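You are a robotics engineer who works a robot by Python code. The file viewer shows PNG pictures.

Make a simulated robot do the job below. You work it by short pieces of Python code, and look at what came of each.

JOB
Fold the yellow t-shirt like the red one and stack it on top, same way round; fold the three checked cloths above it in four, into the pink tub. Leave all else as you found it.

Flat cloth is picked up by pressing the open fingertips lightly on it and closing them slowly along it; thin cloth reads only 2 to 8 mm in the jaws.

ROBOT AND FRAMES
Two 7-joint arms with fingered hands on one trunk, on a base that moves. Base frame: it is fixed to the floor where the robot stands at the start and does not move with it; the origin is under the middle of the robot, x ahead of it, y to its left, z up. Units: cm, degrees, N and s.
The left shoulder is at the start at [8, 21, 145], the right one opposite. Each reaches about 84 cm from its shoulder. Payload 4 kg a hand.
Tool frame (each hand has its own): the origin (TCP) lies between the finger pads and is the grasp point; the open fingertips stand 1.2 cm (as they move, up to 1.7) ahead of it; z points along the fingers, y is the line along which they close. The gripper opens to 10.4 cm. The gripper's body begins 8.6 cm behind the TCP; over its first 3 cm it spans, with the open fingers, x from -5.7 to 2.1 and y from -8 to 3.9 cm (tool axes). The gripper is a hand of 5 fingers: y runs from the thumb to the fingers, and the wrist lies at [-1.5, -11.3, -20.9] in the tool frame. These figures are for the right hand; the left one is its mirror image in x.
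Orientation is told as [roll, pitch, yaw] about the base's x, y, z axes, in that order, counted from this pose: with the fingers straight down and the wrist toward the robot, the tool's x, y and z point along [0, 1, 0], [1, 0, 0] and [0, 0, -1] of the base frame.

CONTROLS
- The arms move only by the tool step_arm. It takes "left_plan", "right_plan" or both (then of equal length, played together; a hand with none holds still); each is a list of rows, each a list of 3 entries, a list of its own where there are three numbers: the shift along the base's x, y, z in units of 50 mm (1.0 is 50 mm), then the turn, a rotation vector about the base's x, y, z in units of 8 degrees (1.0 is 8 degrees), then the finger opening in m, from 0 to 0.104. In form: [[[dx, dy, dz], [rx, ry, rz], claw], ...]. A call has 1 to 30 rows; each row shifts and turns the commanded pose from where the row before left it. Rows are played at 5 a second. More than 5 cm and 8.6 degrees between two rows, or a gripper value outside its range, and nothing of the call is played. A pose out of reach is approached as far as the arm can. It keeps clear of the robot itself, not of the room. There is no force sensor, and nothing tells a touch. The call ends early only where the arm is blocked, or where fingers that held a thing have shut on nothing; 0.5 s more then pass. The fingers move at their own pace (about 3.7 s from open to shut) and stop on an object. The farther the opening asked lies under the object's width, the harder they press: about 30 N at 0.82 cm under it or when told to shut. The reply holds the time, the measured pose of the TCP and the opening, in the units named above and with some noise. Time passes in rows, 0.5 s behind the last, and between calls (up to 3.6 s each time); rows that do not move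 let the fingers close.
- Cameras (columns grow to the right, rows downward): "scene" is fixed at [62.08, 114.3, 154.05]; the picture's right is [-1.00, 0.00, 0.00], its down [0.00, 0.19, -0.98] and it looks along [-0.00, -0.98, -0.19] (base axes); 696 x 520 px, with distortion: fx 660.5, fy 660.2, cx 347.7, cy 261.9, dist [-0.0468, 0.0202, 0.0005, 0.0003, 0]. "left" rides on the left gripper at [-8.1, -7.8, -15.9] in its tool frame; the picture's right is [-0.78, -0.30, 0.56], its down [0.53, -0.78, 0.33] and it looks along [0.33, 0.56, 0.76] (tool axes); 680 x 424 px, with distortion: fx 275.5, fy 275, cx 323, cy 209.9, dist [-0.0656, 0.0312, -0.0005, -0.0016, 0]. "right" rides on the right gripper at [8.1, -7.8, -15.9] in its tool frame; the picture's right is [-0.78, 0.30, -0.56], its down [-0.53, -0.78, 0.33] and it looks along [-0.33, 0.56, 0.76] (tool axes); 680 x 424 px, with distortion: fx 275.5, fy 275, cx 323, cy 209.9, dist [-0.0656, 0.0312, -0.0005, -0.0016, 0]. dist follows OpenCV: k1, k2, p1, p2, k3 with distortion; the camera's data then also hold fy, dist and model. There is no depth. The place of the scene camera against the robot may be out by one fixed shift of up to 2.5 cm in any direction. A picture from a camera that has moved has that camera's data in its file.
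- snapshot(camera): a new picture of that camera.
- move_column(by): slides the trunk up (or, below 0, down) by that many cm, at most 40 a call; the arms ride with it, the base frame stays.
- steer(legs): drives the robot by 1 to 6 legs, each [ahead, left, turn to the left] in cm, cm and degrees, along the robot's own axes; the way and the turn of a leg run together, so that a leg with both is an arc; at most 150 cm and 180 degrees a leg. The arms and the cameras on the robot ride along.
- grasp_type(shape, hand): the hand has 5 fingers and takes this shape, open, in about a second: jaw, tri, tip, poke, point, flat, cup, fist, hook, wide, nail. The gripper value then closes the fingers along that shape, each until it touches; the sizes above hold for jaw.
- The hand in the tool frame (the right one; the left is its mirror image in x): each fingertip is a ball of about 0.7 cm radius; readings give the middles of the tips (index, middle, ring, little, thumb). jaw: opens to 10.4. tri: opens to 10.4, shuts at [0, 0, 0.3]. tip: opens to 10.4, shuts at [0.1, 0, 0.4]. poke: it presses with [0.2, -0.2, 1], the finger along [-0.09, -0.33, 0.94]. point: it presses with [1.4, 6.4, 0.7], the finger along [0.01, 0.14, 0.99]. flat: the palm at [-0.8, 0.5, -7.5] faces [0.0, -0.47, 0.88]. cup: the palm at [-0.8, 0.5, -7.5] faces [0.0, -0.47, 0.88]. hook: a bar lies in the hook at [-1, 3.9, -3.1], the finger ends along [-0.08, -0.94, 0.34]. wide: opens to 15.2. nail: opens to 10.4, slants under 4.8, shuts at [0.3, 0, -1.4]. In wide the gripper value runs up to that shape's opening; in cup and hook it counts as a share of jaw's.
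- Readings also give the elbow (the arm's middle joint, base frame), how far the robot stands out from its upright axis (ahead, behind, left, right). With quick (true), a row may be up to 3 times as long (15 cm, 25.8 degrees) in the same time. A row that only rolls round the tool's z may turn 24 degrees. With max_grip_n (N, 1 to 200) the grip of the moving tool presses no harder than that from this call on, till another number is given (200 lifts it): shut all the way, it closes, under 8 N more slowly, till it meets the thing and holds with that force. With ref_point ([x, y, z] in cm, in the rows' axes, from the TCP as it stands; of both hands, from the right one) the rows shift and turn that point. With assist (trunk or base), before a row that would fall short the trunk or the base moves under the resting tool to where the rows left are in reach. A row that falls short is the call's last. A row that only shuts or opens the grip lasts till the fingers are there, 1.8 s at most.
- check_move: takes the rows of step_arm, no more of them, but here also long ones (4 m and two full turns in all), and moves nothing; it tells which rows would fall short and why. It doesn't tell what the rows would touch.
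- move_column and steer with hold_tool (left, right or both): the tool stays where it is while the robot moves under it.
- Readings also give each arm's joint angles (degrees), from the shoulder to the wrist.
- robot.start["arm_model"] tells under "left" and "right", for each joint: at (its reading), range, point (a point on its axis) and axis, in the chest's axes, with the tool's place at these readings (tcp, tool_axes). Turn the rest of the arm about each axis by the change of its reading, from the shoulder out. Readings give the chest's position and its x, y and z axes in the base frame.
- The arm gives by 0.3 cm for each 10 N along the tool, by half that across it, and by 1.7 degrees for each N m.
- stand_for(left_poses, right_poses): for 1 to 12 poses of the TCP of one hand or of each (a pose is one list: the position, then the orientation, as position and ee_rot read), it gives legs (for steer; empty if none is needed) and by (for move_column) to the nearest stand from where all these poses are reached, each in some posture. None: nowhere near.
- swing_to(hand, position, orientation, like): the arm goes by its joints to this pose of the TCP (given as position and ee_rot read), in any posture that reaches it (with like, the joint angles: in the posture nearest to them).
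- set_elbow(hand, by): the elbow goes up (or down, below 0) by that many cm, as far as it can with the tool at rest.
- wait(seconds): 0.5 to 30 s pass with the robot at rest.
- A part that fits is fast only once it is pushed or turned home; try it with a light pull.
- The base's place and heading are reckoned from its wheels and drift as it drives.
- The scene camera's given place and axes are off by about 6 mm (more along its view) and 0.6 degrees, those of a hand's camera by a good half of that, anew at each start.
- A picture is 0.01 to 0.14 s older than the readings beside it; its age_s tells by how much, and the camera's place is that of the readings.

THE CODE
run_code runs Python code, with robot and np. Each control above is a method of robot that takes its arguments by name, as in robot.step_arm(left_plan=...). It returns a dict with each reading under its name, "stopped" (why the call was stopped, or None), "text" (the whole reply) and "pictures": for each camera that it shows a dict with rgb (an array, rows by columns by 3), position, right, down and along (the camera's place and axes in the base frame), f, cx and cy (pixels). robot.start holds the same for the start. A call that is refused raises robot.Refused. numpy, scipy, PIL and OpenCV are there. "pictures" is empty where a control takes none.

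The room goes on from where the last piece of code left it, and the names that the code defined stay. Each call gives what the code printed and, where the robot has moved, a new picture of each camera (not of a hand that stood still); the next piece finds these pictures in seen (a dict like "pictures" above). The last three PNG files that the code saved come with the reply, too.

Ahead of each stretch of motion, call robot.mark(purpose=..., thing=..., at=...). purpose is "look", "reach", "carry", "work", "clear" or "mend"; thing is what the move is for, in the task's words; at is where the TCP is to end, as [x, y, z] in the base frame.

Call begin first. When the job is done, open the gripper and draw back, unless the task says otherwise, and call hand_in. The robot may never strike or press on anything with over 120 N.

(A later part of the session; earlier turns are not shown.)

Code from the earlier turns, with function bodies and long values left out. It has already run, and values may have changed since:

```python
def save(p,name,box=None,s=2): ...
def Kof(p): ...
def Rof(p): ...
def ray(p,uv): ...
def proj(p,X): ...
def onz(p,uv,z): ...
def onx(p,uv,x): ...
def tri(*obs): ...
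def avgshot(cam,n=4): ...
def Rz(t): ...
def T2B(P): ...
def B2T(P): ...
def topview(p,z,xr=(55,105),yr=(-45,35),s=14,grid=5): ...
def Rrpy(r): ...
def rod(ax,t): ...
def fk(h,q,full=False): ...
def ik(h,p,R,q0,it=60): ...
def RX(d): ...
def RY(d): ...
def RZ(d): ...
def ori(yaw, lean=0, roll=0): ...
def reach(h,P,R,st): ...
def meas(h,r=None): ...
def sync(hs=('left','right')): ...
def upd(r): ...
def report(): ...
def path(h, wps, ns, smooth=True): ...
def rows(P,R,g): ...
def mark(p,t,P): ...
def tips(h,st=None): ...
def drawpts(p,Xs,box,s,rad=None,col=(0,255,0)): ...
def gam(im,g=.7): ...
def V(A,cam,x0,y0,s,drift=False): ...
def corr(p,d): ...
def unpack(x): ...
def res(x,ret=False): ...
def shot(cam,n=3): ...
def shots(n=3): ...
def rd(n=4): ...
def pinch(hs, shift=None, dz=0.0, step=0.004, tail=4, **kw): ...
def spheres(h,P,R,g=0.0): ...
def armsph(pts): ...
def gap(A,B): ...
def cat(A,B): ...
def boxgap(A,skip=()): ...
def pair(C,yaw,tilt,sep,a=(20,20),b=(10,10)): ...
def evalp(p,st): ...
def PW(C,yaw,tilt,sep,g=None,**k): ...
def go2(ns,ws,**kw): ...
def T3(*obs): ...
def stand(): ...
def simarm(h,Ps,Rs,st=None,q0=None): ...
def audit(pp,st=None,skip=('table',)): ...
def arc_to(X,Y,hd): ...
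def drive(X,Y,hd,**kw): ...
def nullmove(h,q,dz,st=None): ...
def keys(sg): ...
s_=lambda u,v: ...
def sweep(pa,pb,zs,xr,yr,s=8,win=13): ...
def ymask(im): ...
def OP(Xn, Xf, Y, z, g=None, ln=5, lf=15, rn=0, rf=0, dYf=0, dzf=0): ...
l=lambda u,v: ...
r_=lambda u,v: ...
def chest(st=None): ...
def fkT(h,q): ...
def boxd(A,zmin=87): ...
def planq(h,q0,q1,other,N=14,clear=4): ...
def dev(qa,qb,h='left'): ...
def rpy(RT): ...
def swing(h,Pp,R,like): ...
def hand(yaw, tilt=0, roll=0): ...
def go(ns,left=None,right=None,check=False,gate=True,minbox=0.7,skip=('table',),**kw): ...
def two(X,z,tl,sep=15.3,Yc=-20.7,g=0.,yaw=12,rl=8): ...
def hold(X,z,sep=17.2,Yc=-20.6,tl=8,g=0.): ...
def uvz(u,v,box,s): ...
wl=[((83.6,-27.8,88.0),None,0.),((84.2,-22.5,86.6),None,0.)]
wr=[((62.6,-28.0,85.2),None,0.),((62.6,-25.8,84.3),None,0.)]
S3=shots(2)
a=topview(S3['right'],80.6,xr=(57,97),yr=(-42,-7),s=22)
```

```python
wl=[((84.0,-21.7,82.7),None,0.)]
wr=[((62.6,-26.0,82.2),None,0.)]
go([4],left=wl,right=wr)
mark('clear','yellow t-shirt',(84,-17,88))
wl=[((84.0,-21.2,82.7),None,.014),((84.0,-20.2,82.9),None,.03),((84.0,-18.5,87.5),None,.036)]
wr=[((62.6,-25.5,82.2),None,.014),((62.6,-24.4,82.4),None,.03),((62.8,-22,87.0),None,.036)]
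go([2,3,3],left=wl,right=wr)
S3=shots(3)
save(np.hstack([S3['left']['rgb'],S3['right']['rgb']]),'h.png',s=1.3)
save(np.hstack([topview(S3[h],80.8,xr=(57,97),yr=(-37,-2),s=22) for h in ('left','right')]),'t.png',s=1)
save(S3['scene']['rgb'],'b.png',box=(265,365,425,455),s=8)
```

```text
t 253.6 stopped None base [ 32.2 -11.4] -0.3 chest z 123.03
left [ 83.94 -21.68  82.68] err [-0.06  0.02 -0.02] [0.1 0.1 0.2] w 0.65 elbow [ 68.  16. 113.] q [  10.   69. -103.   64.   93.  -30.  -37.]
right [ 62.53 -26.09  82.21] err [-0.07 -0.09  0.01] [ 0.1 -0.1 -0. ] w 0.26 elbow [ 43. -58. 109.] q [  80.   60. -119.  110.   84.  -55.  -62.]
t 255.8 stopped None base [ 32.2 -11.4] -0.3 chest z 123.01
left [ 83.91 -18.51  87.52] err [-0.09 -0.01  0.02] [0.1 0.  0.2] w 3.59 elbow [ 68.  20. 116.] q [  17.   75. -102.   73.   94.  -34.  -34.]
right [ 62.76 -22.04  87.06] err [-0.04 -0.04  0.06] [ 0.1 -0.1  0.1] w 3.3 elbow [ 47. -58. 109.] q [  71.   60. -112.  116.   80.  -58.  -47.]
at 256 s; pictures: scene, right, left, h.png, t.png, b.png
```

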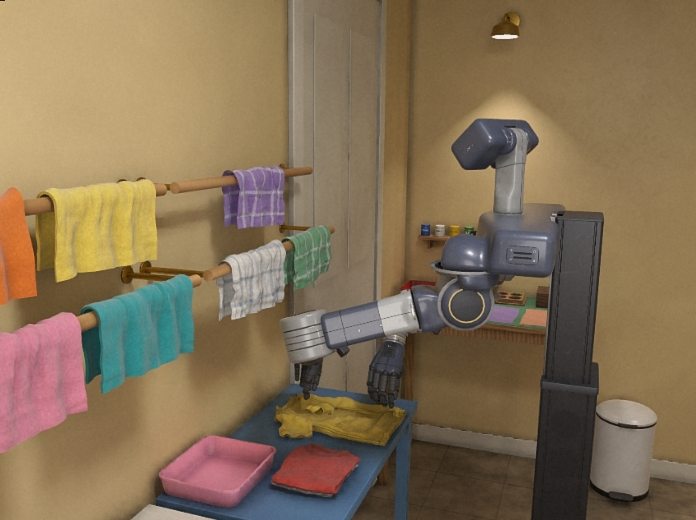

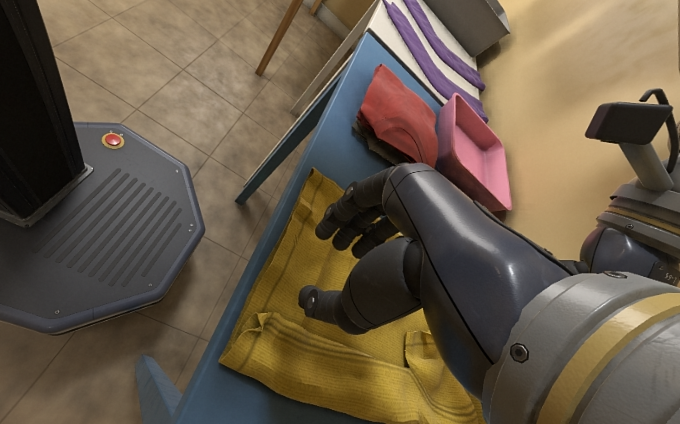

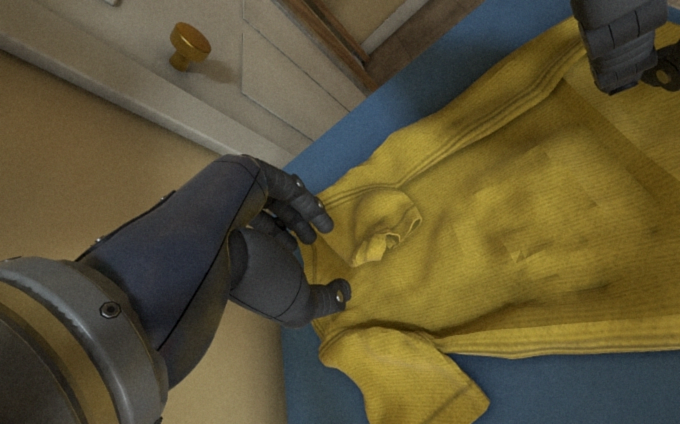

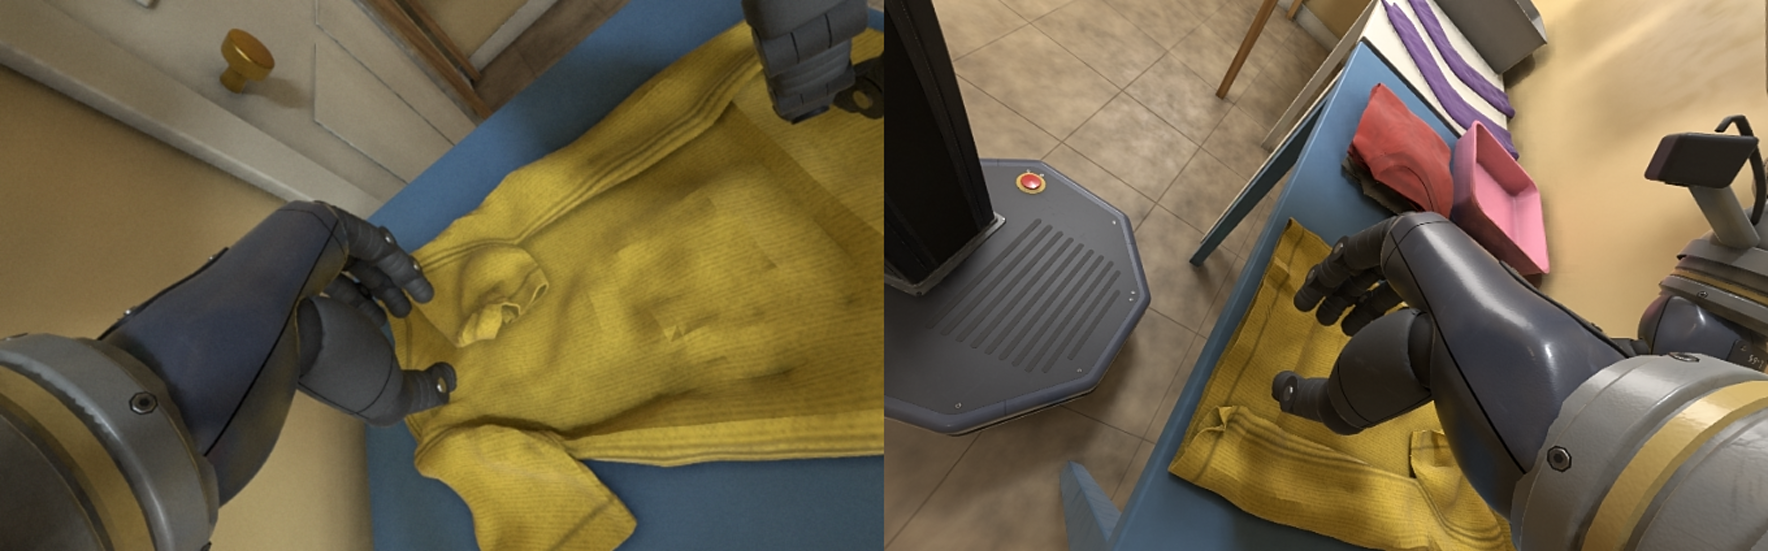

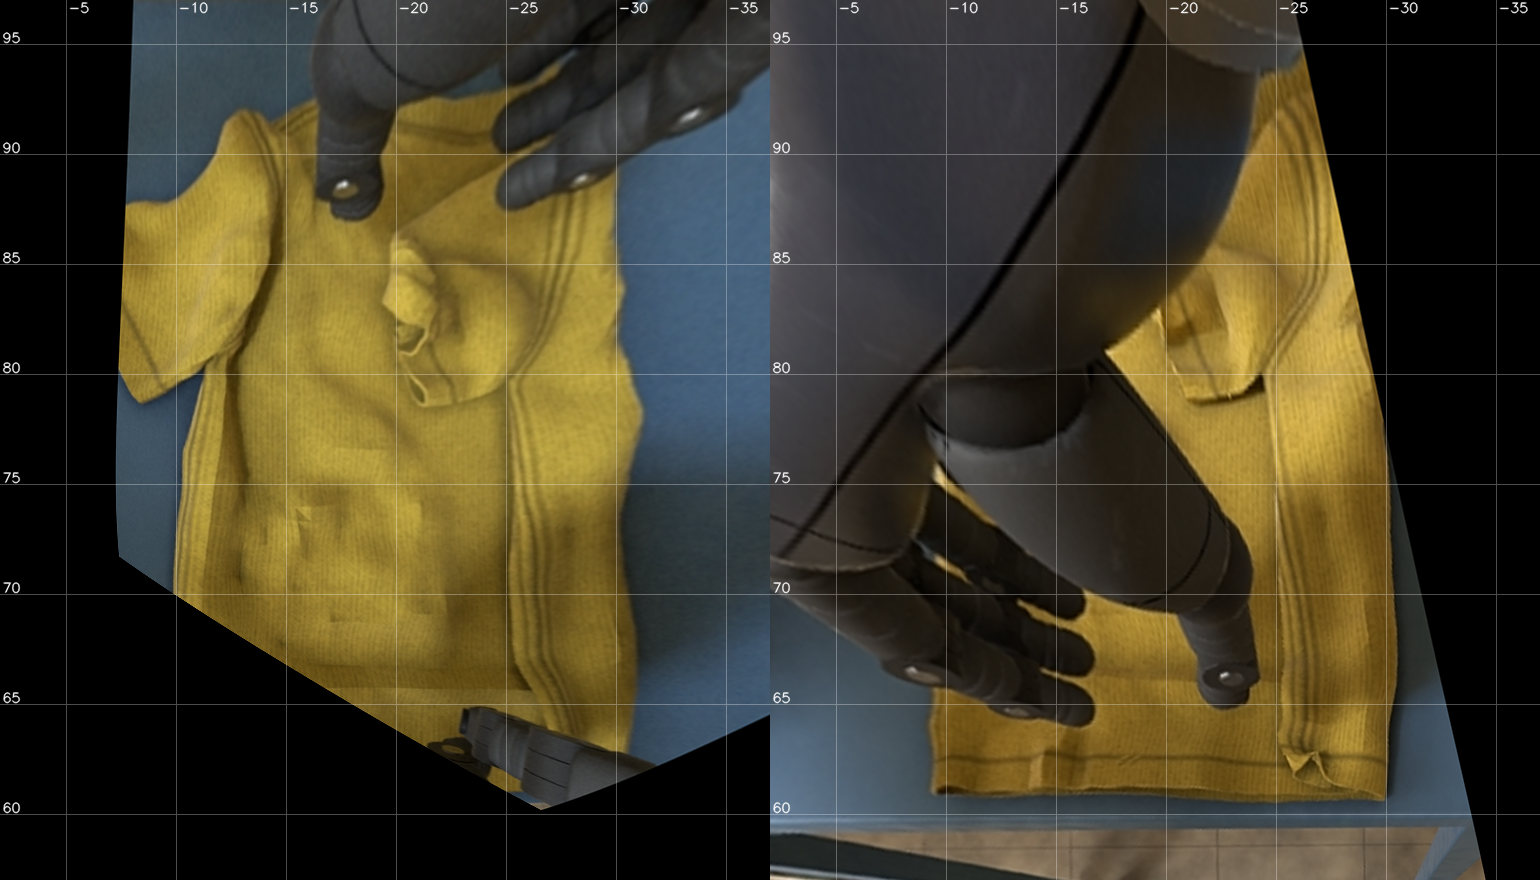

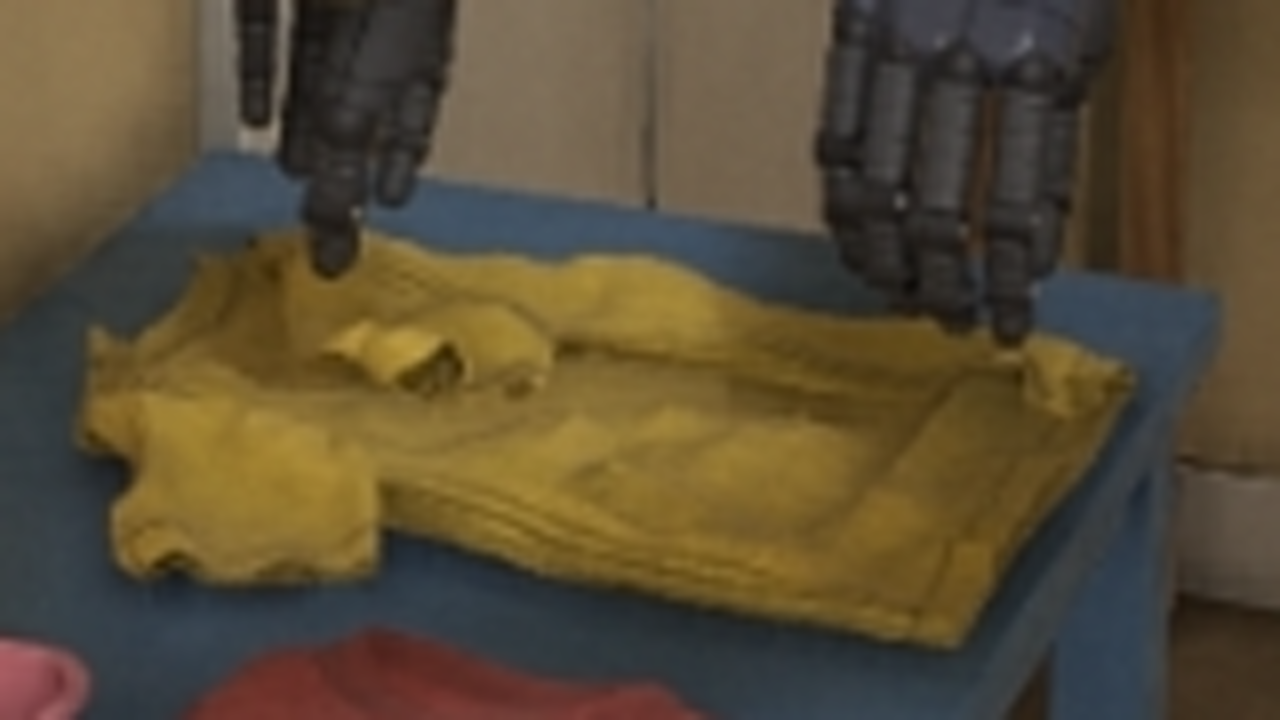

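```python
RL=ori(-78,8,0);RR=ori(90,0,0)
wl=[((84.0,-10,87.0),RL,.034),((84.0,-7.0,84.2),RL,.034)]
wr=[((62.6,-14,86.0),RR,.034),((62.4,-10.9,83.8),RR,.034)]
pp={'left':path('left',wl,[3,3]),'right':path('right',wr,[3,3])};audit(pp)
mark('reach','yellow t-shirt',(84,-7,81.1))
go([3,3],left=wl,right=wr)
S3=shots(3)
save(np.hstack([S3['left']['rgb'],S3['right']['rgb']]),'h.png',s=1.3)
save(np.hstack([topview(S3[h],80.5,xr=(57,97),yr=(-33,2),s=22) for h in ('left','right')]),'t.png',s=1)
for h in ('left','right'): print(B2T(tips(h)).round(2))
```

```text
left ik err 0.00 margin 46 box (np.float64(3.8), 'white') arm-table (np.float64(4.5), 'white') q [  36.   66. -100.   78.   89.  -40.  -45.]
right ik err 0.00 margin 32 box (np.float64(16.4), 'green') arm-table (np.float64(18.8), 'green') q [  49.   46. -107.  109.   60.  -58.  -28.]
arms gap 9.3
t 258.0 stopped None base [ 32.2 -11.4] -0.3 chest z 123.1
left [83.94 -7.01 84.15] err [-0.06 -0.01 -0.05] [ 0.1 -0.1 -0.2] w 3.54 elbow [ 63.  27. 114.] q [  35.   71. -106.   79.   94.  -35.  -44.]
right [ 62.41 -10.87  83.88] err [0.01 0.03 0.08] [0.2 0.1 0.1] w 3.2 elbow [ 54. -51. 104.] q [  48.   49. -109.  109.   61.  -55.  -26.]
[[83.85 -9.55 83.79]
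 [85.56 -9.12 83.97]
 [87.16 -8.86 84.56]
 [88.43 -8.66 85.98]
 [83.46 -4.56 83.78]]
[[ 61.85  -8.49  83.53]
 [ 63.45  -8.4   83.43]
 [ 65.2   -8.31  83.88]
 [ 66.75  -8.18  85.04]
 [ 62.46 -13.39  83.51]]
at 258 s; pictures: scene, right, left, h.png, t.png
```

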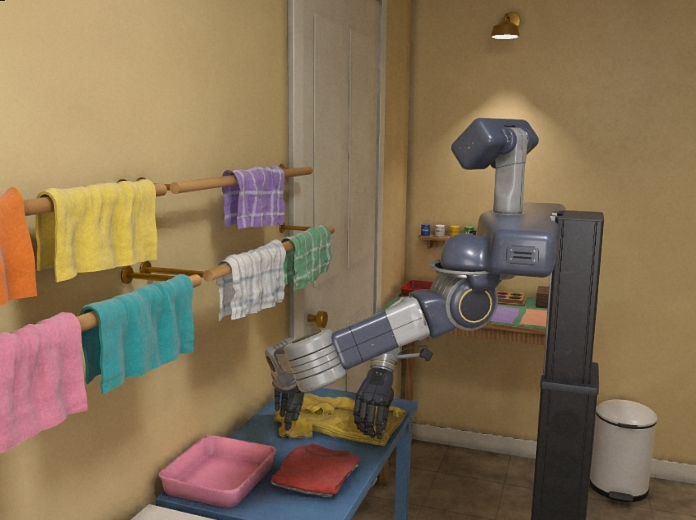

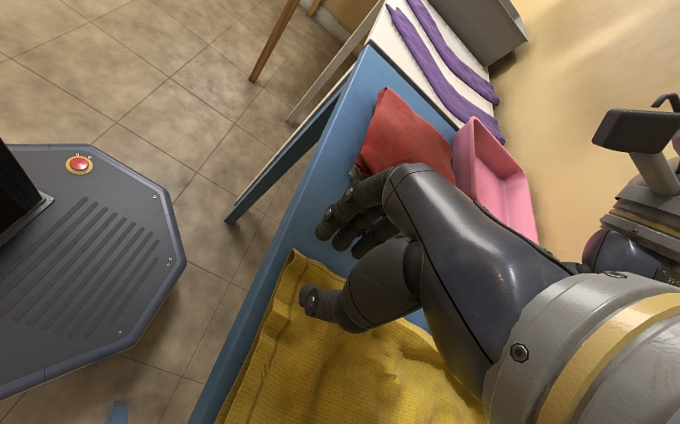

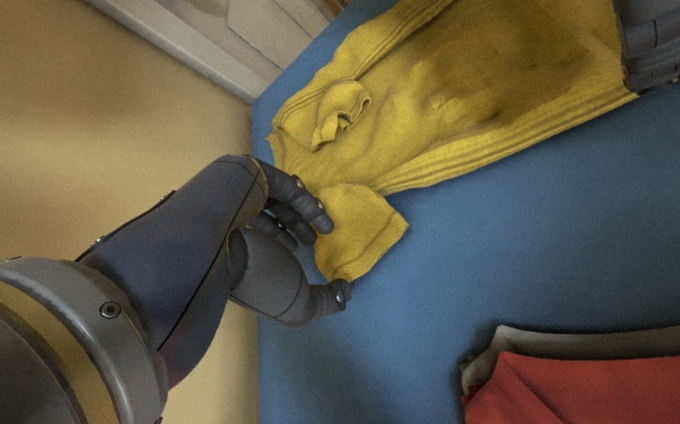

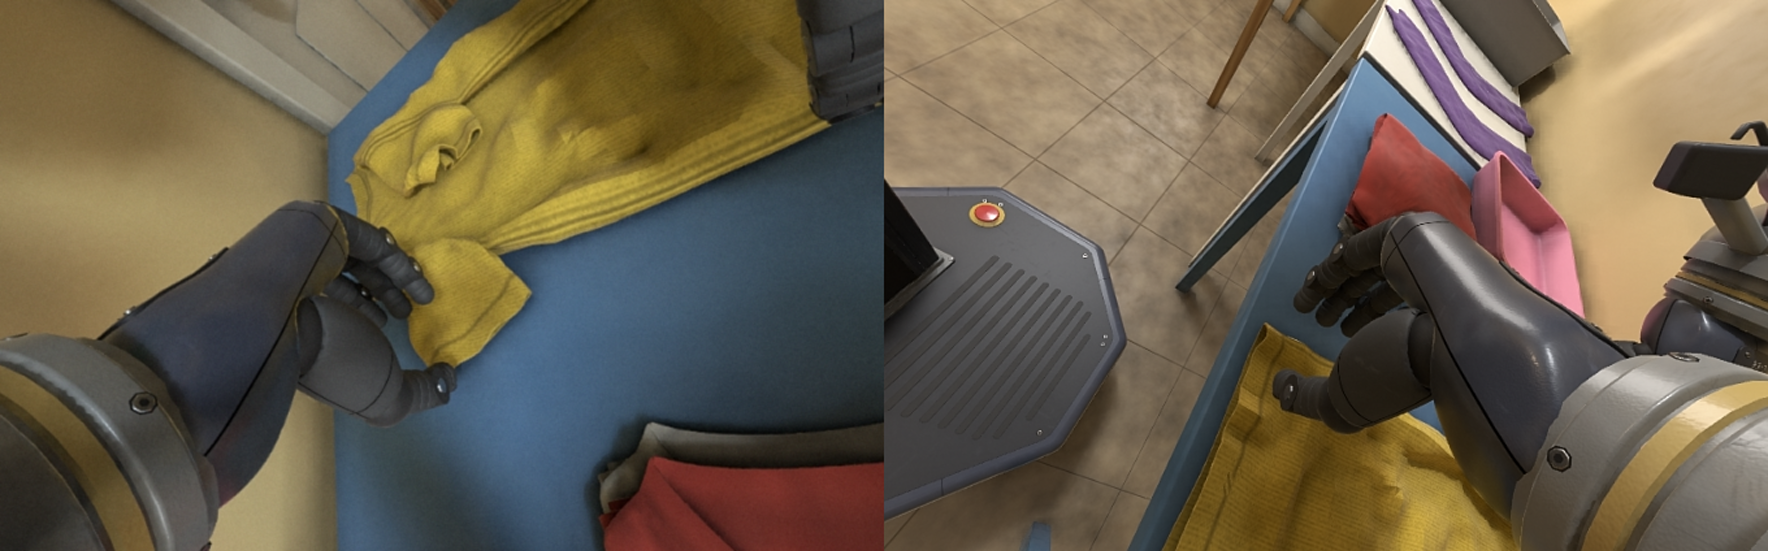

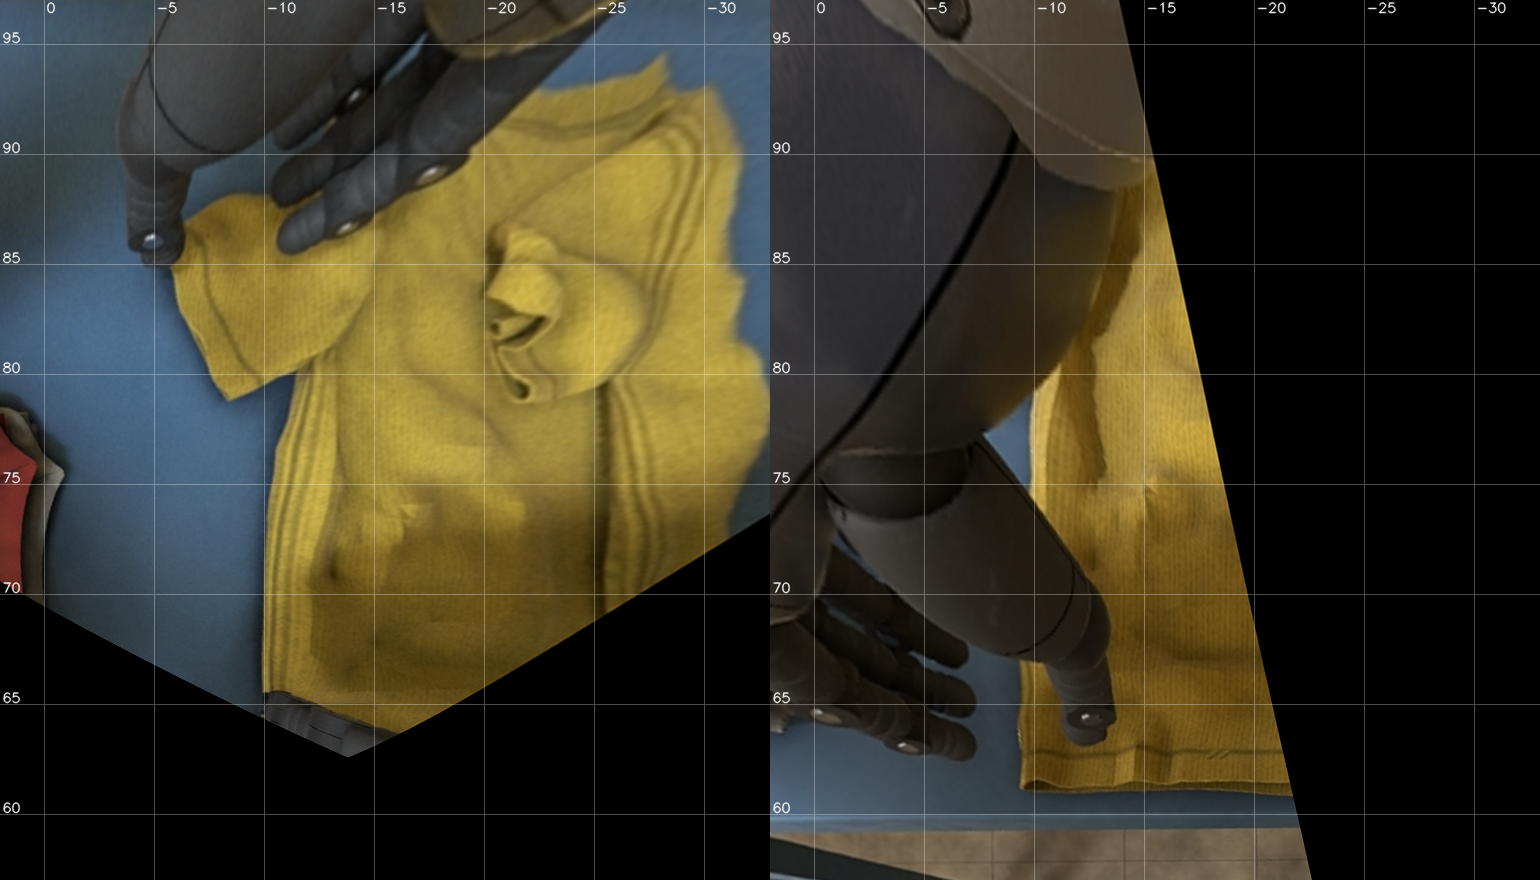

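```python
go([3],left=[((84.4,-6.9,81.15),None,None)],right=[((62.5,-10.9,81.15),None,None)])
pinch(['left','right'],shift={'left':(0,-0.8,0),'right':(0,-0.8,0)},max_grip_n=12)
S3=shots(2)
save(np.hstack([S3['left']['rgb'][130:380,220:470],S3['right']['rgb'][130:380,200:450]]),'h.png',s=3.2)
```

```text
t 259.1 stopped None base [ 32.2 -11.4] -0.3 chest z 123.12
left [84.31 -6.95 81.33] err [-0.09 -0.05  0.18] [-0.1 -0.2 -0.2] w 3.56 elbow [ 63.  27. 112.] q [  34.   68. -107.   74.   95.  -34.  -49.]
right [ 62.47 -10.93  81.36] err [-0.03 -0.03  0.21] [0.2 0.  0.1] w 3.2 elbow [ 54. -51. 103.] q [  49.   47. -112.  106.   60.  -51.  -30.]
t 262.2 stopped None base [ 32.2 -11.4] -0.3 chest z 123.1
left [84.4  -7.68 81.25] err [-0.    0.02  0.1 ] [-0.  -0.1 -0.2] w 1.25 elbow [ 63.  26. 112.] q [  32.   67. -106.   74.   95.  -33.  -48.]
right [ 62.55 -11.7   81.21] err [ 0.05 -0.    0.06] [0.1 0.1 0.1] w 0.81 elbow [ 53. -51. 104.] q [  50.   48. -113.  106.   62.  -51.  -31.]
{'left': [[-0.6, 0.91, 0.38], [1.1, 1.04, 0.37], [2.79, 0.89, 0.0], [4.3, 1.07, -1.09], [-0.11, -0.48, 0.02]], 'right': [[0.61, 1.02, 0.38], [-1.06, 1.03, 0.29], [-2.78, 0.66, 0.15], [-4.35, 0.93, -1.25], [0.05, -0.42, 0.13]]}
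at 262 s; pictures: scene, right, left, h.png
```

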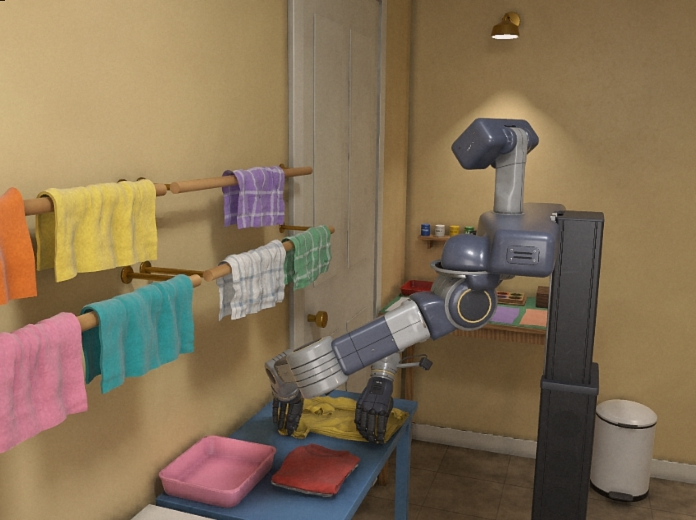

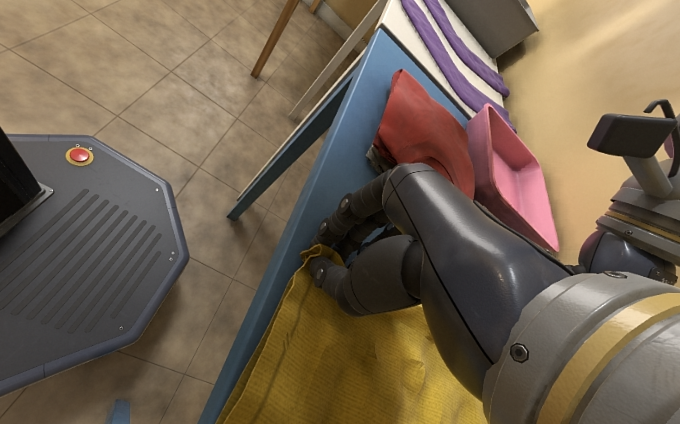

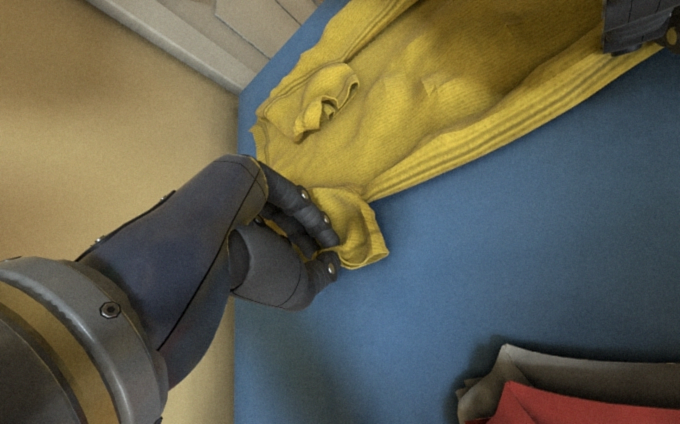

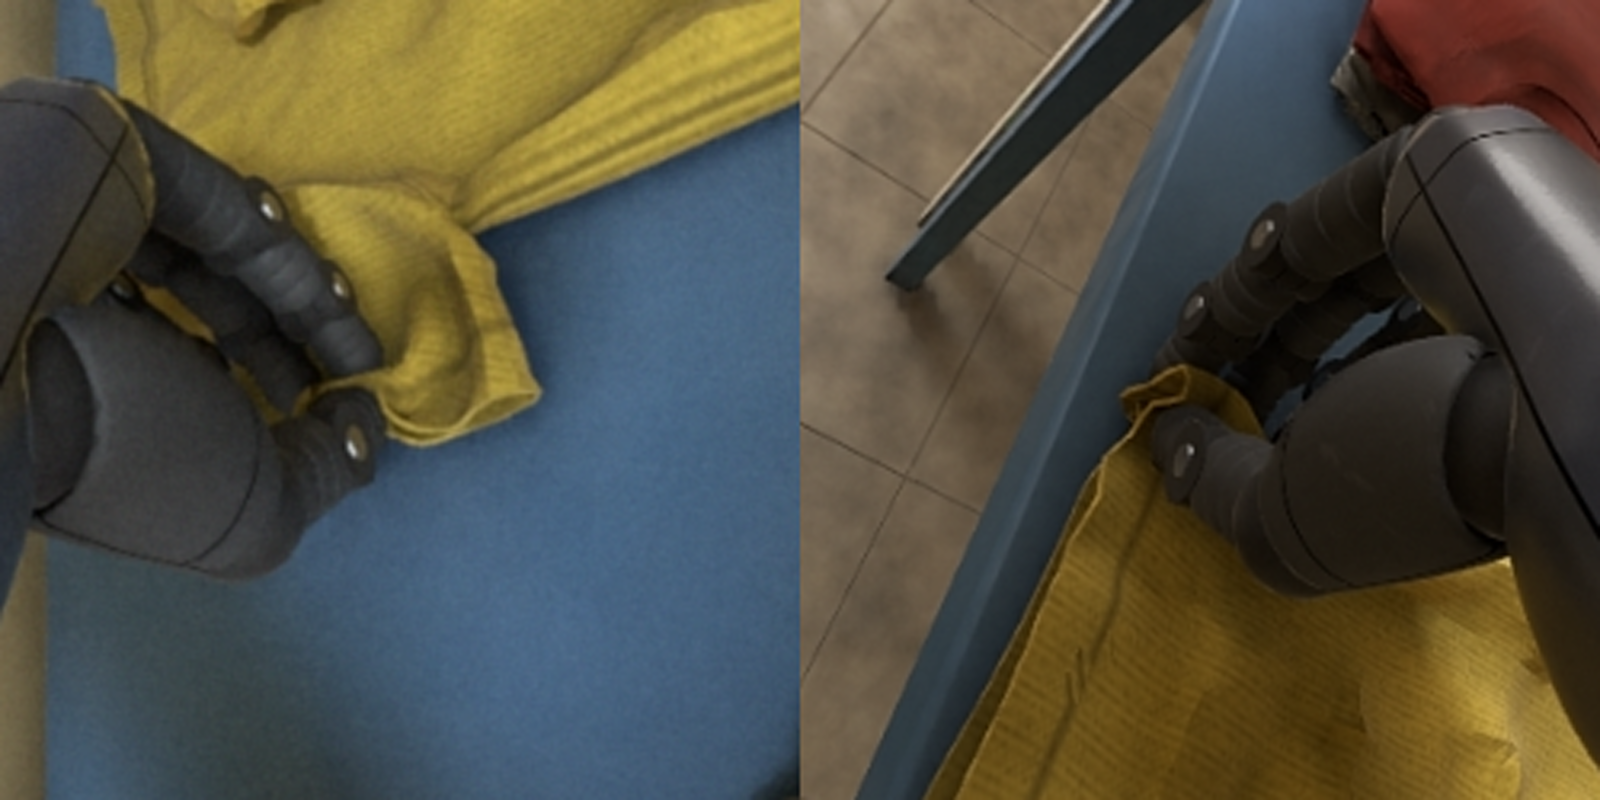

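```python
mark('work','yellow t-shirt',(84,-23,83.2))
wl=[((84.3,-9.2,86.0),None,0.),((84.2,-15,88.6),None,0.),((84.0,-21.5,86.8),None,0.)]
wr=[((62.55,-12.4,83.5),None,0.),((62.55,-15.3,84.9),None,0.),((62.55,-18.2,84.3),None,0.)]
go([4,4,4],left=wl,right=wr)
S3=shots(3)
save(np.hstack([S3['left']['rgb'],S3['right']['rgb']]),'h.png',s=1.3)
save(np.hstack([topview(S3[h],80.8,xr=(57,97),yr=(-37,-2),s=22) for h in ('left','right')]),'t.png',s=1)
save(S3['scene']['rgb'],'b.png',box=(265,365,425,455),s=8)
```

```text
t 265.8 stopped None base [ 32.2 -11.4] -0.3 chest z 123.01
left [ 83.93 -21.46  86.78] err [-0.07  0.04 -0.02] [ 0.1 -0.1 -0.2] w 1.22 elbow [ 69.  17. 116.] q [  10.   76. -104.   70.   86.  -33.  -20.]
right [ 62.59 -18.15  84.33] err [0.04 0.05 0.03] [0.2 0.1 0.1] w 0.7 elbow [ 50. -56. 107.] q [  64.   56. -115.  113.   72.  -53.  -40.]
at 266 s; pictures: scene, right, left, h.png, t.png, b.png
```

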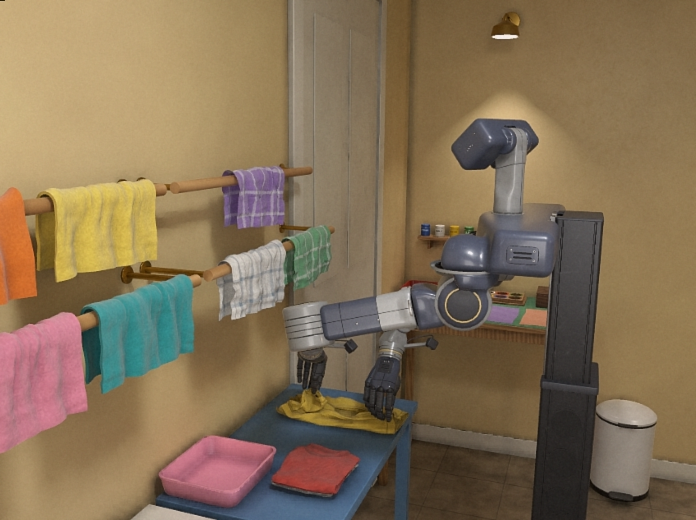

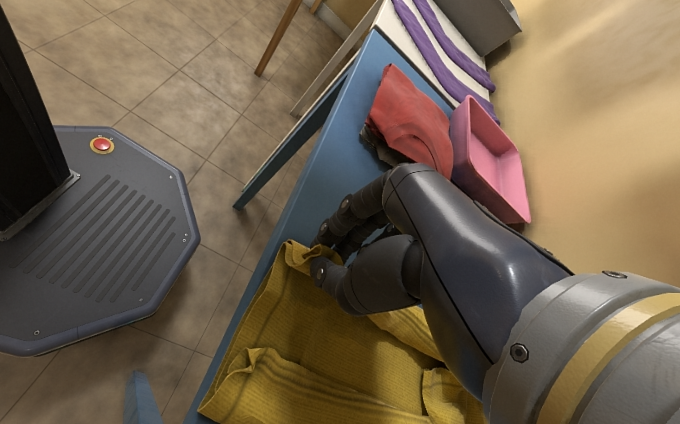

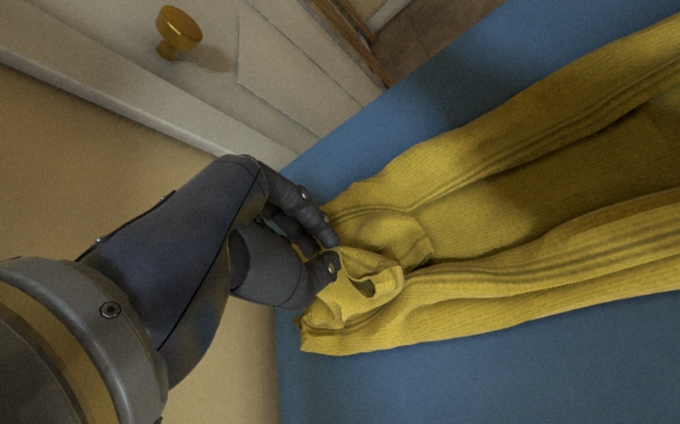

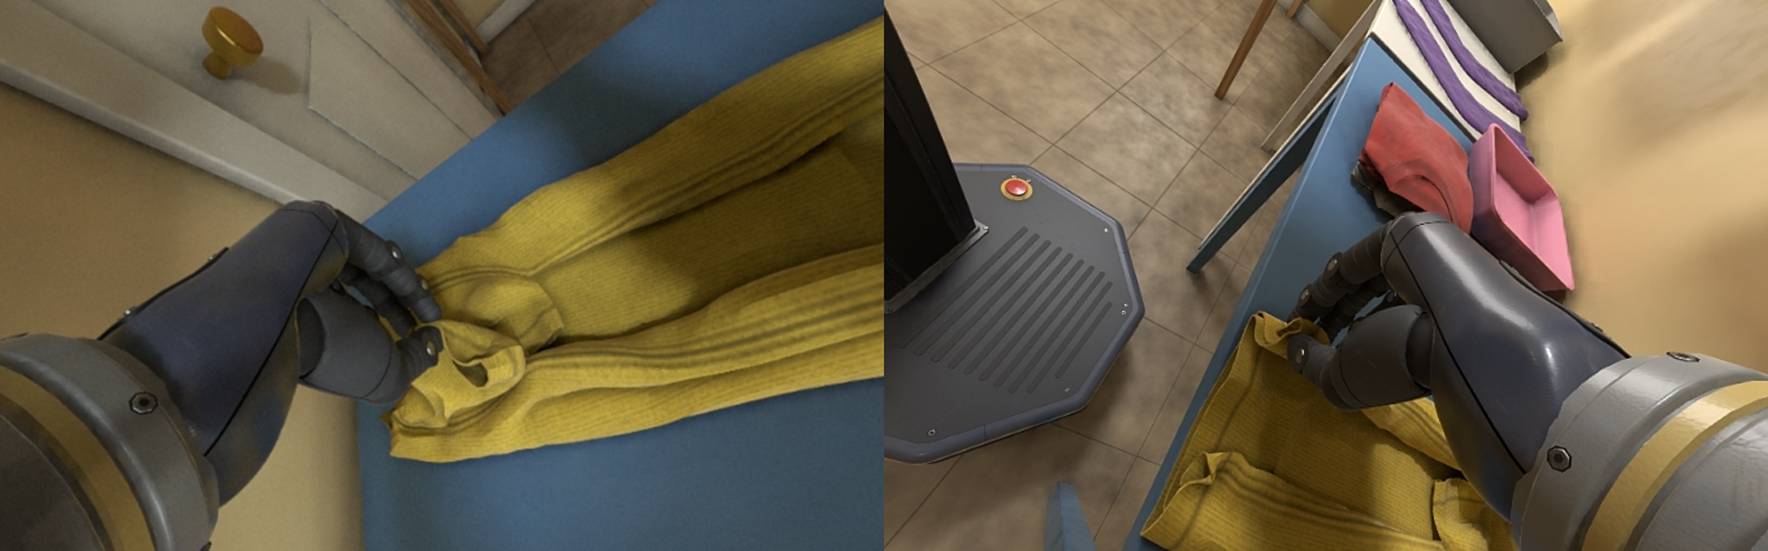

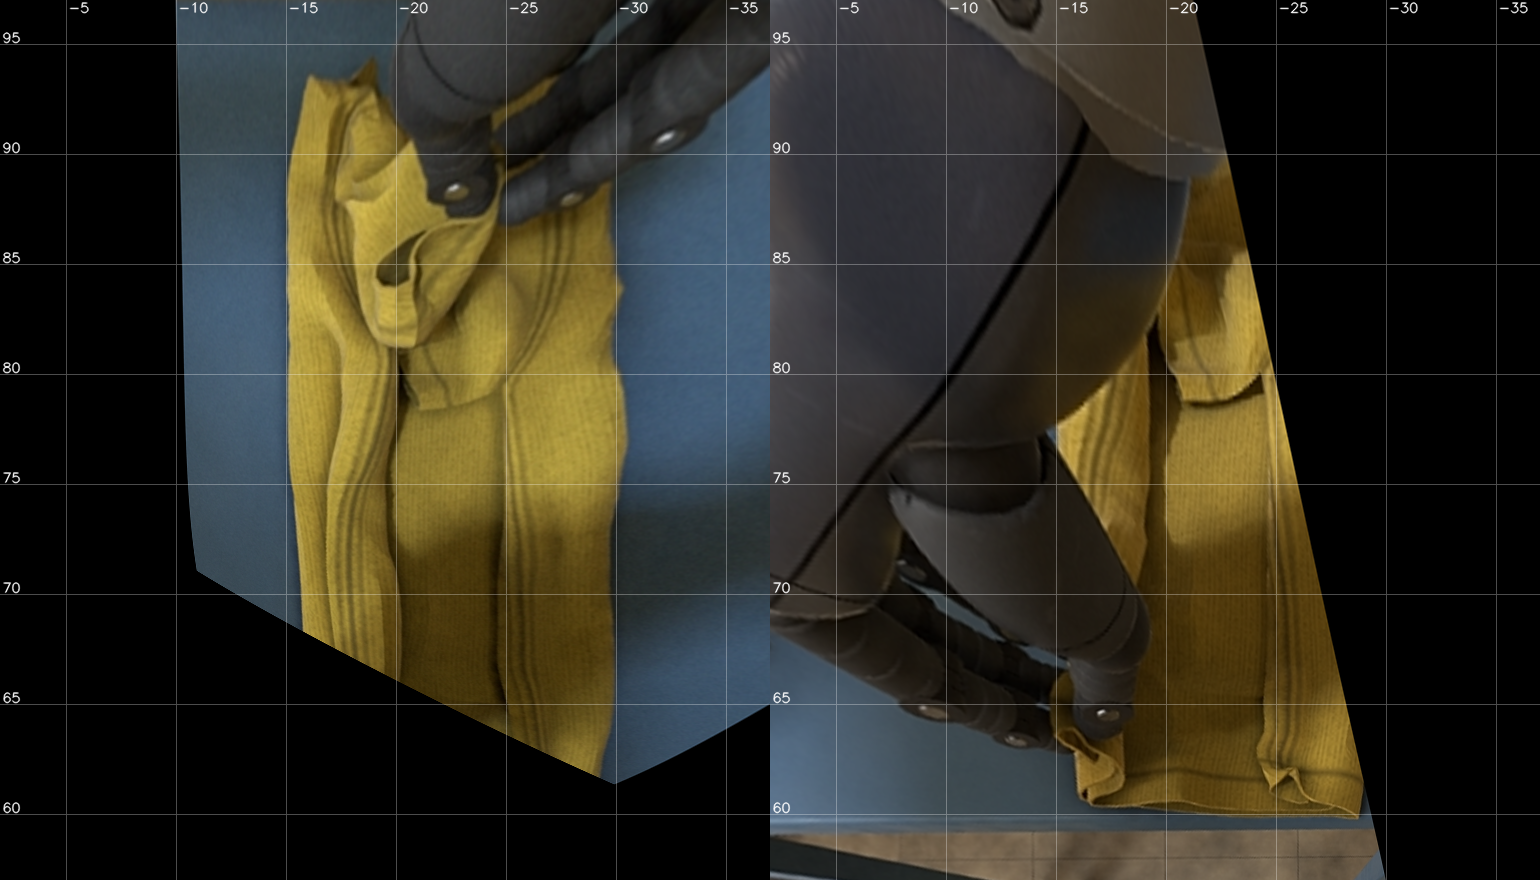

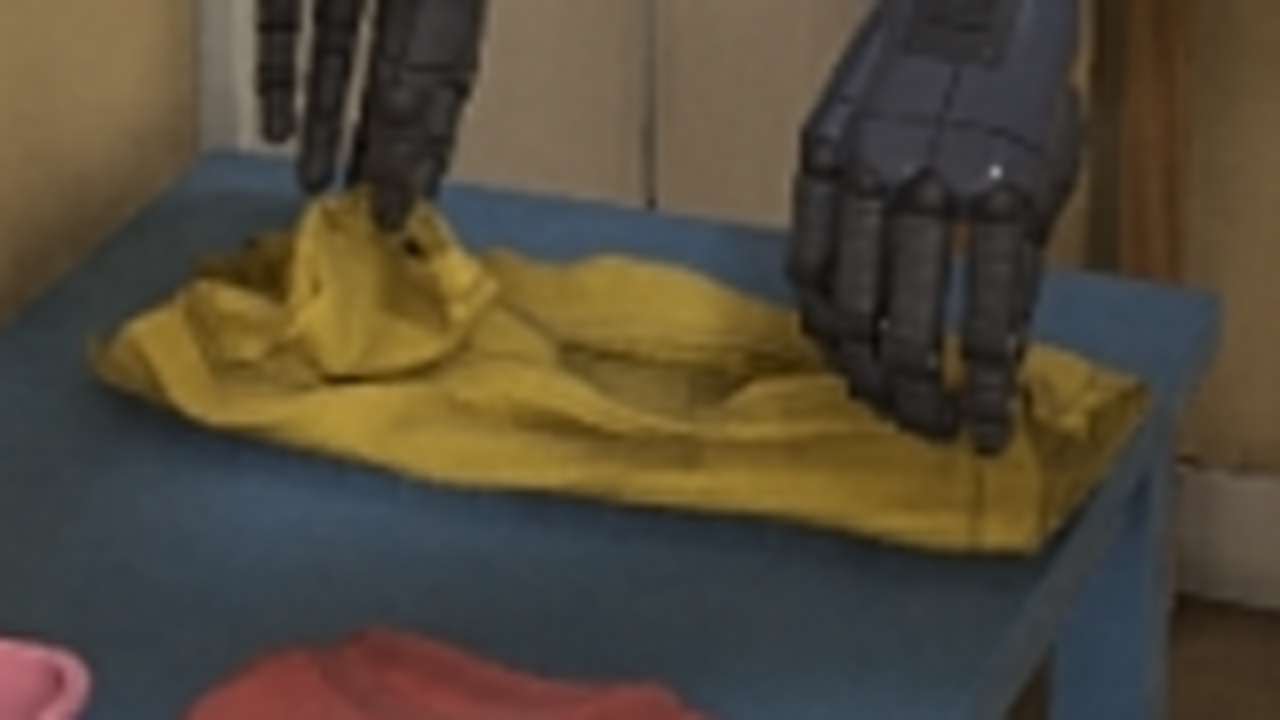

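```python
go([4],left=[((83.5,-23.3,83.6),None,0.)],right=[((62.55,-17.6,82.2),None,0.)])
mark('clear','yellow t-shirt',(80,-22,90))
wl=[((83.5,-23.9,83.5),None,.016),((83.5,-25.4,83.6),None,.03),((82.0,-24.5,89.5),None,.036)]
wr=[((62.55,-18.2,82.2),None,.016),((62.55,-19.7,82.4),None,.03),((62.8,-22,88.0),None,.036)]
go([2,3,3],left=wl,right=wr)
S3=shots(3)
save(np.hstack([S3['left']['rgb'],S3['right']['rgb']]),'h.png',s=1.3)
save(np.hstack([topview(S3[h],81,xr=(57,97),yr=(-37,-7),s=22) for h in ('left','right')]),'t.png',s=1)
save(S3['scene']['rgb'],'b.png',box=(265,365,425,455),s=8)
```

```text
t 267.0 stopped None base [ 32.2 -11.4] -0.3 chest z 122.93
left [ 83.49 -23.28  83.52] err [-0.01  0.02 -0.08] [ 0.1 -0.1 -0.2] w 1.22 elbow [ 69.  14. 115.] q [   6.   73. -106.   66.   85.  -30.  -20.]
right [ 62.52 -17.65  82.26] err [-0.03 -0.05  0.06] [0.2 0.1 0.1] w 0.7 elbow [ 50. -55. 106.] q [  63.   54. -117.  110.   70.  -51.  -41.]
t 269.0 stopped None base [ 32.2 -11.4] -0.3 chest z 122.89
left [ 81.99 -24.48  89.5 ] err [-0.01  0.02  0.  ] [ 0.1 -0.2 -0.2] w 3.59 elbow [ 70.  15. 119.] q [   6.   81. -105.   74.   84.  -34.  -10.]
right [ 62.81 -22.04  88.08] err [ 0.01 -0.04  0.08] [0.2 0.1 0.1] w 3.59 elbow [ 48. -58. 110.] q [  70.   63. -110.  118.   82.  -57.  -45.]
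at 269 s; pictures: scene, right, left, h.png, t.png, b.png
```

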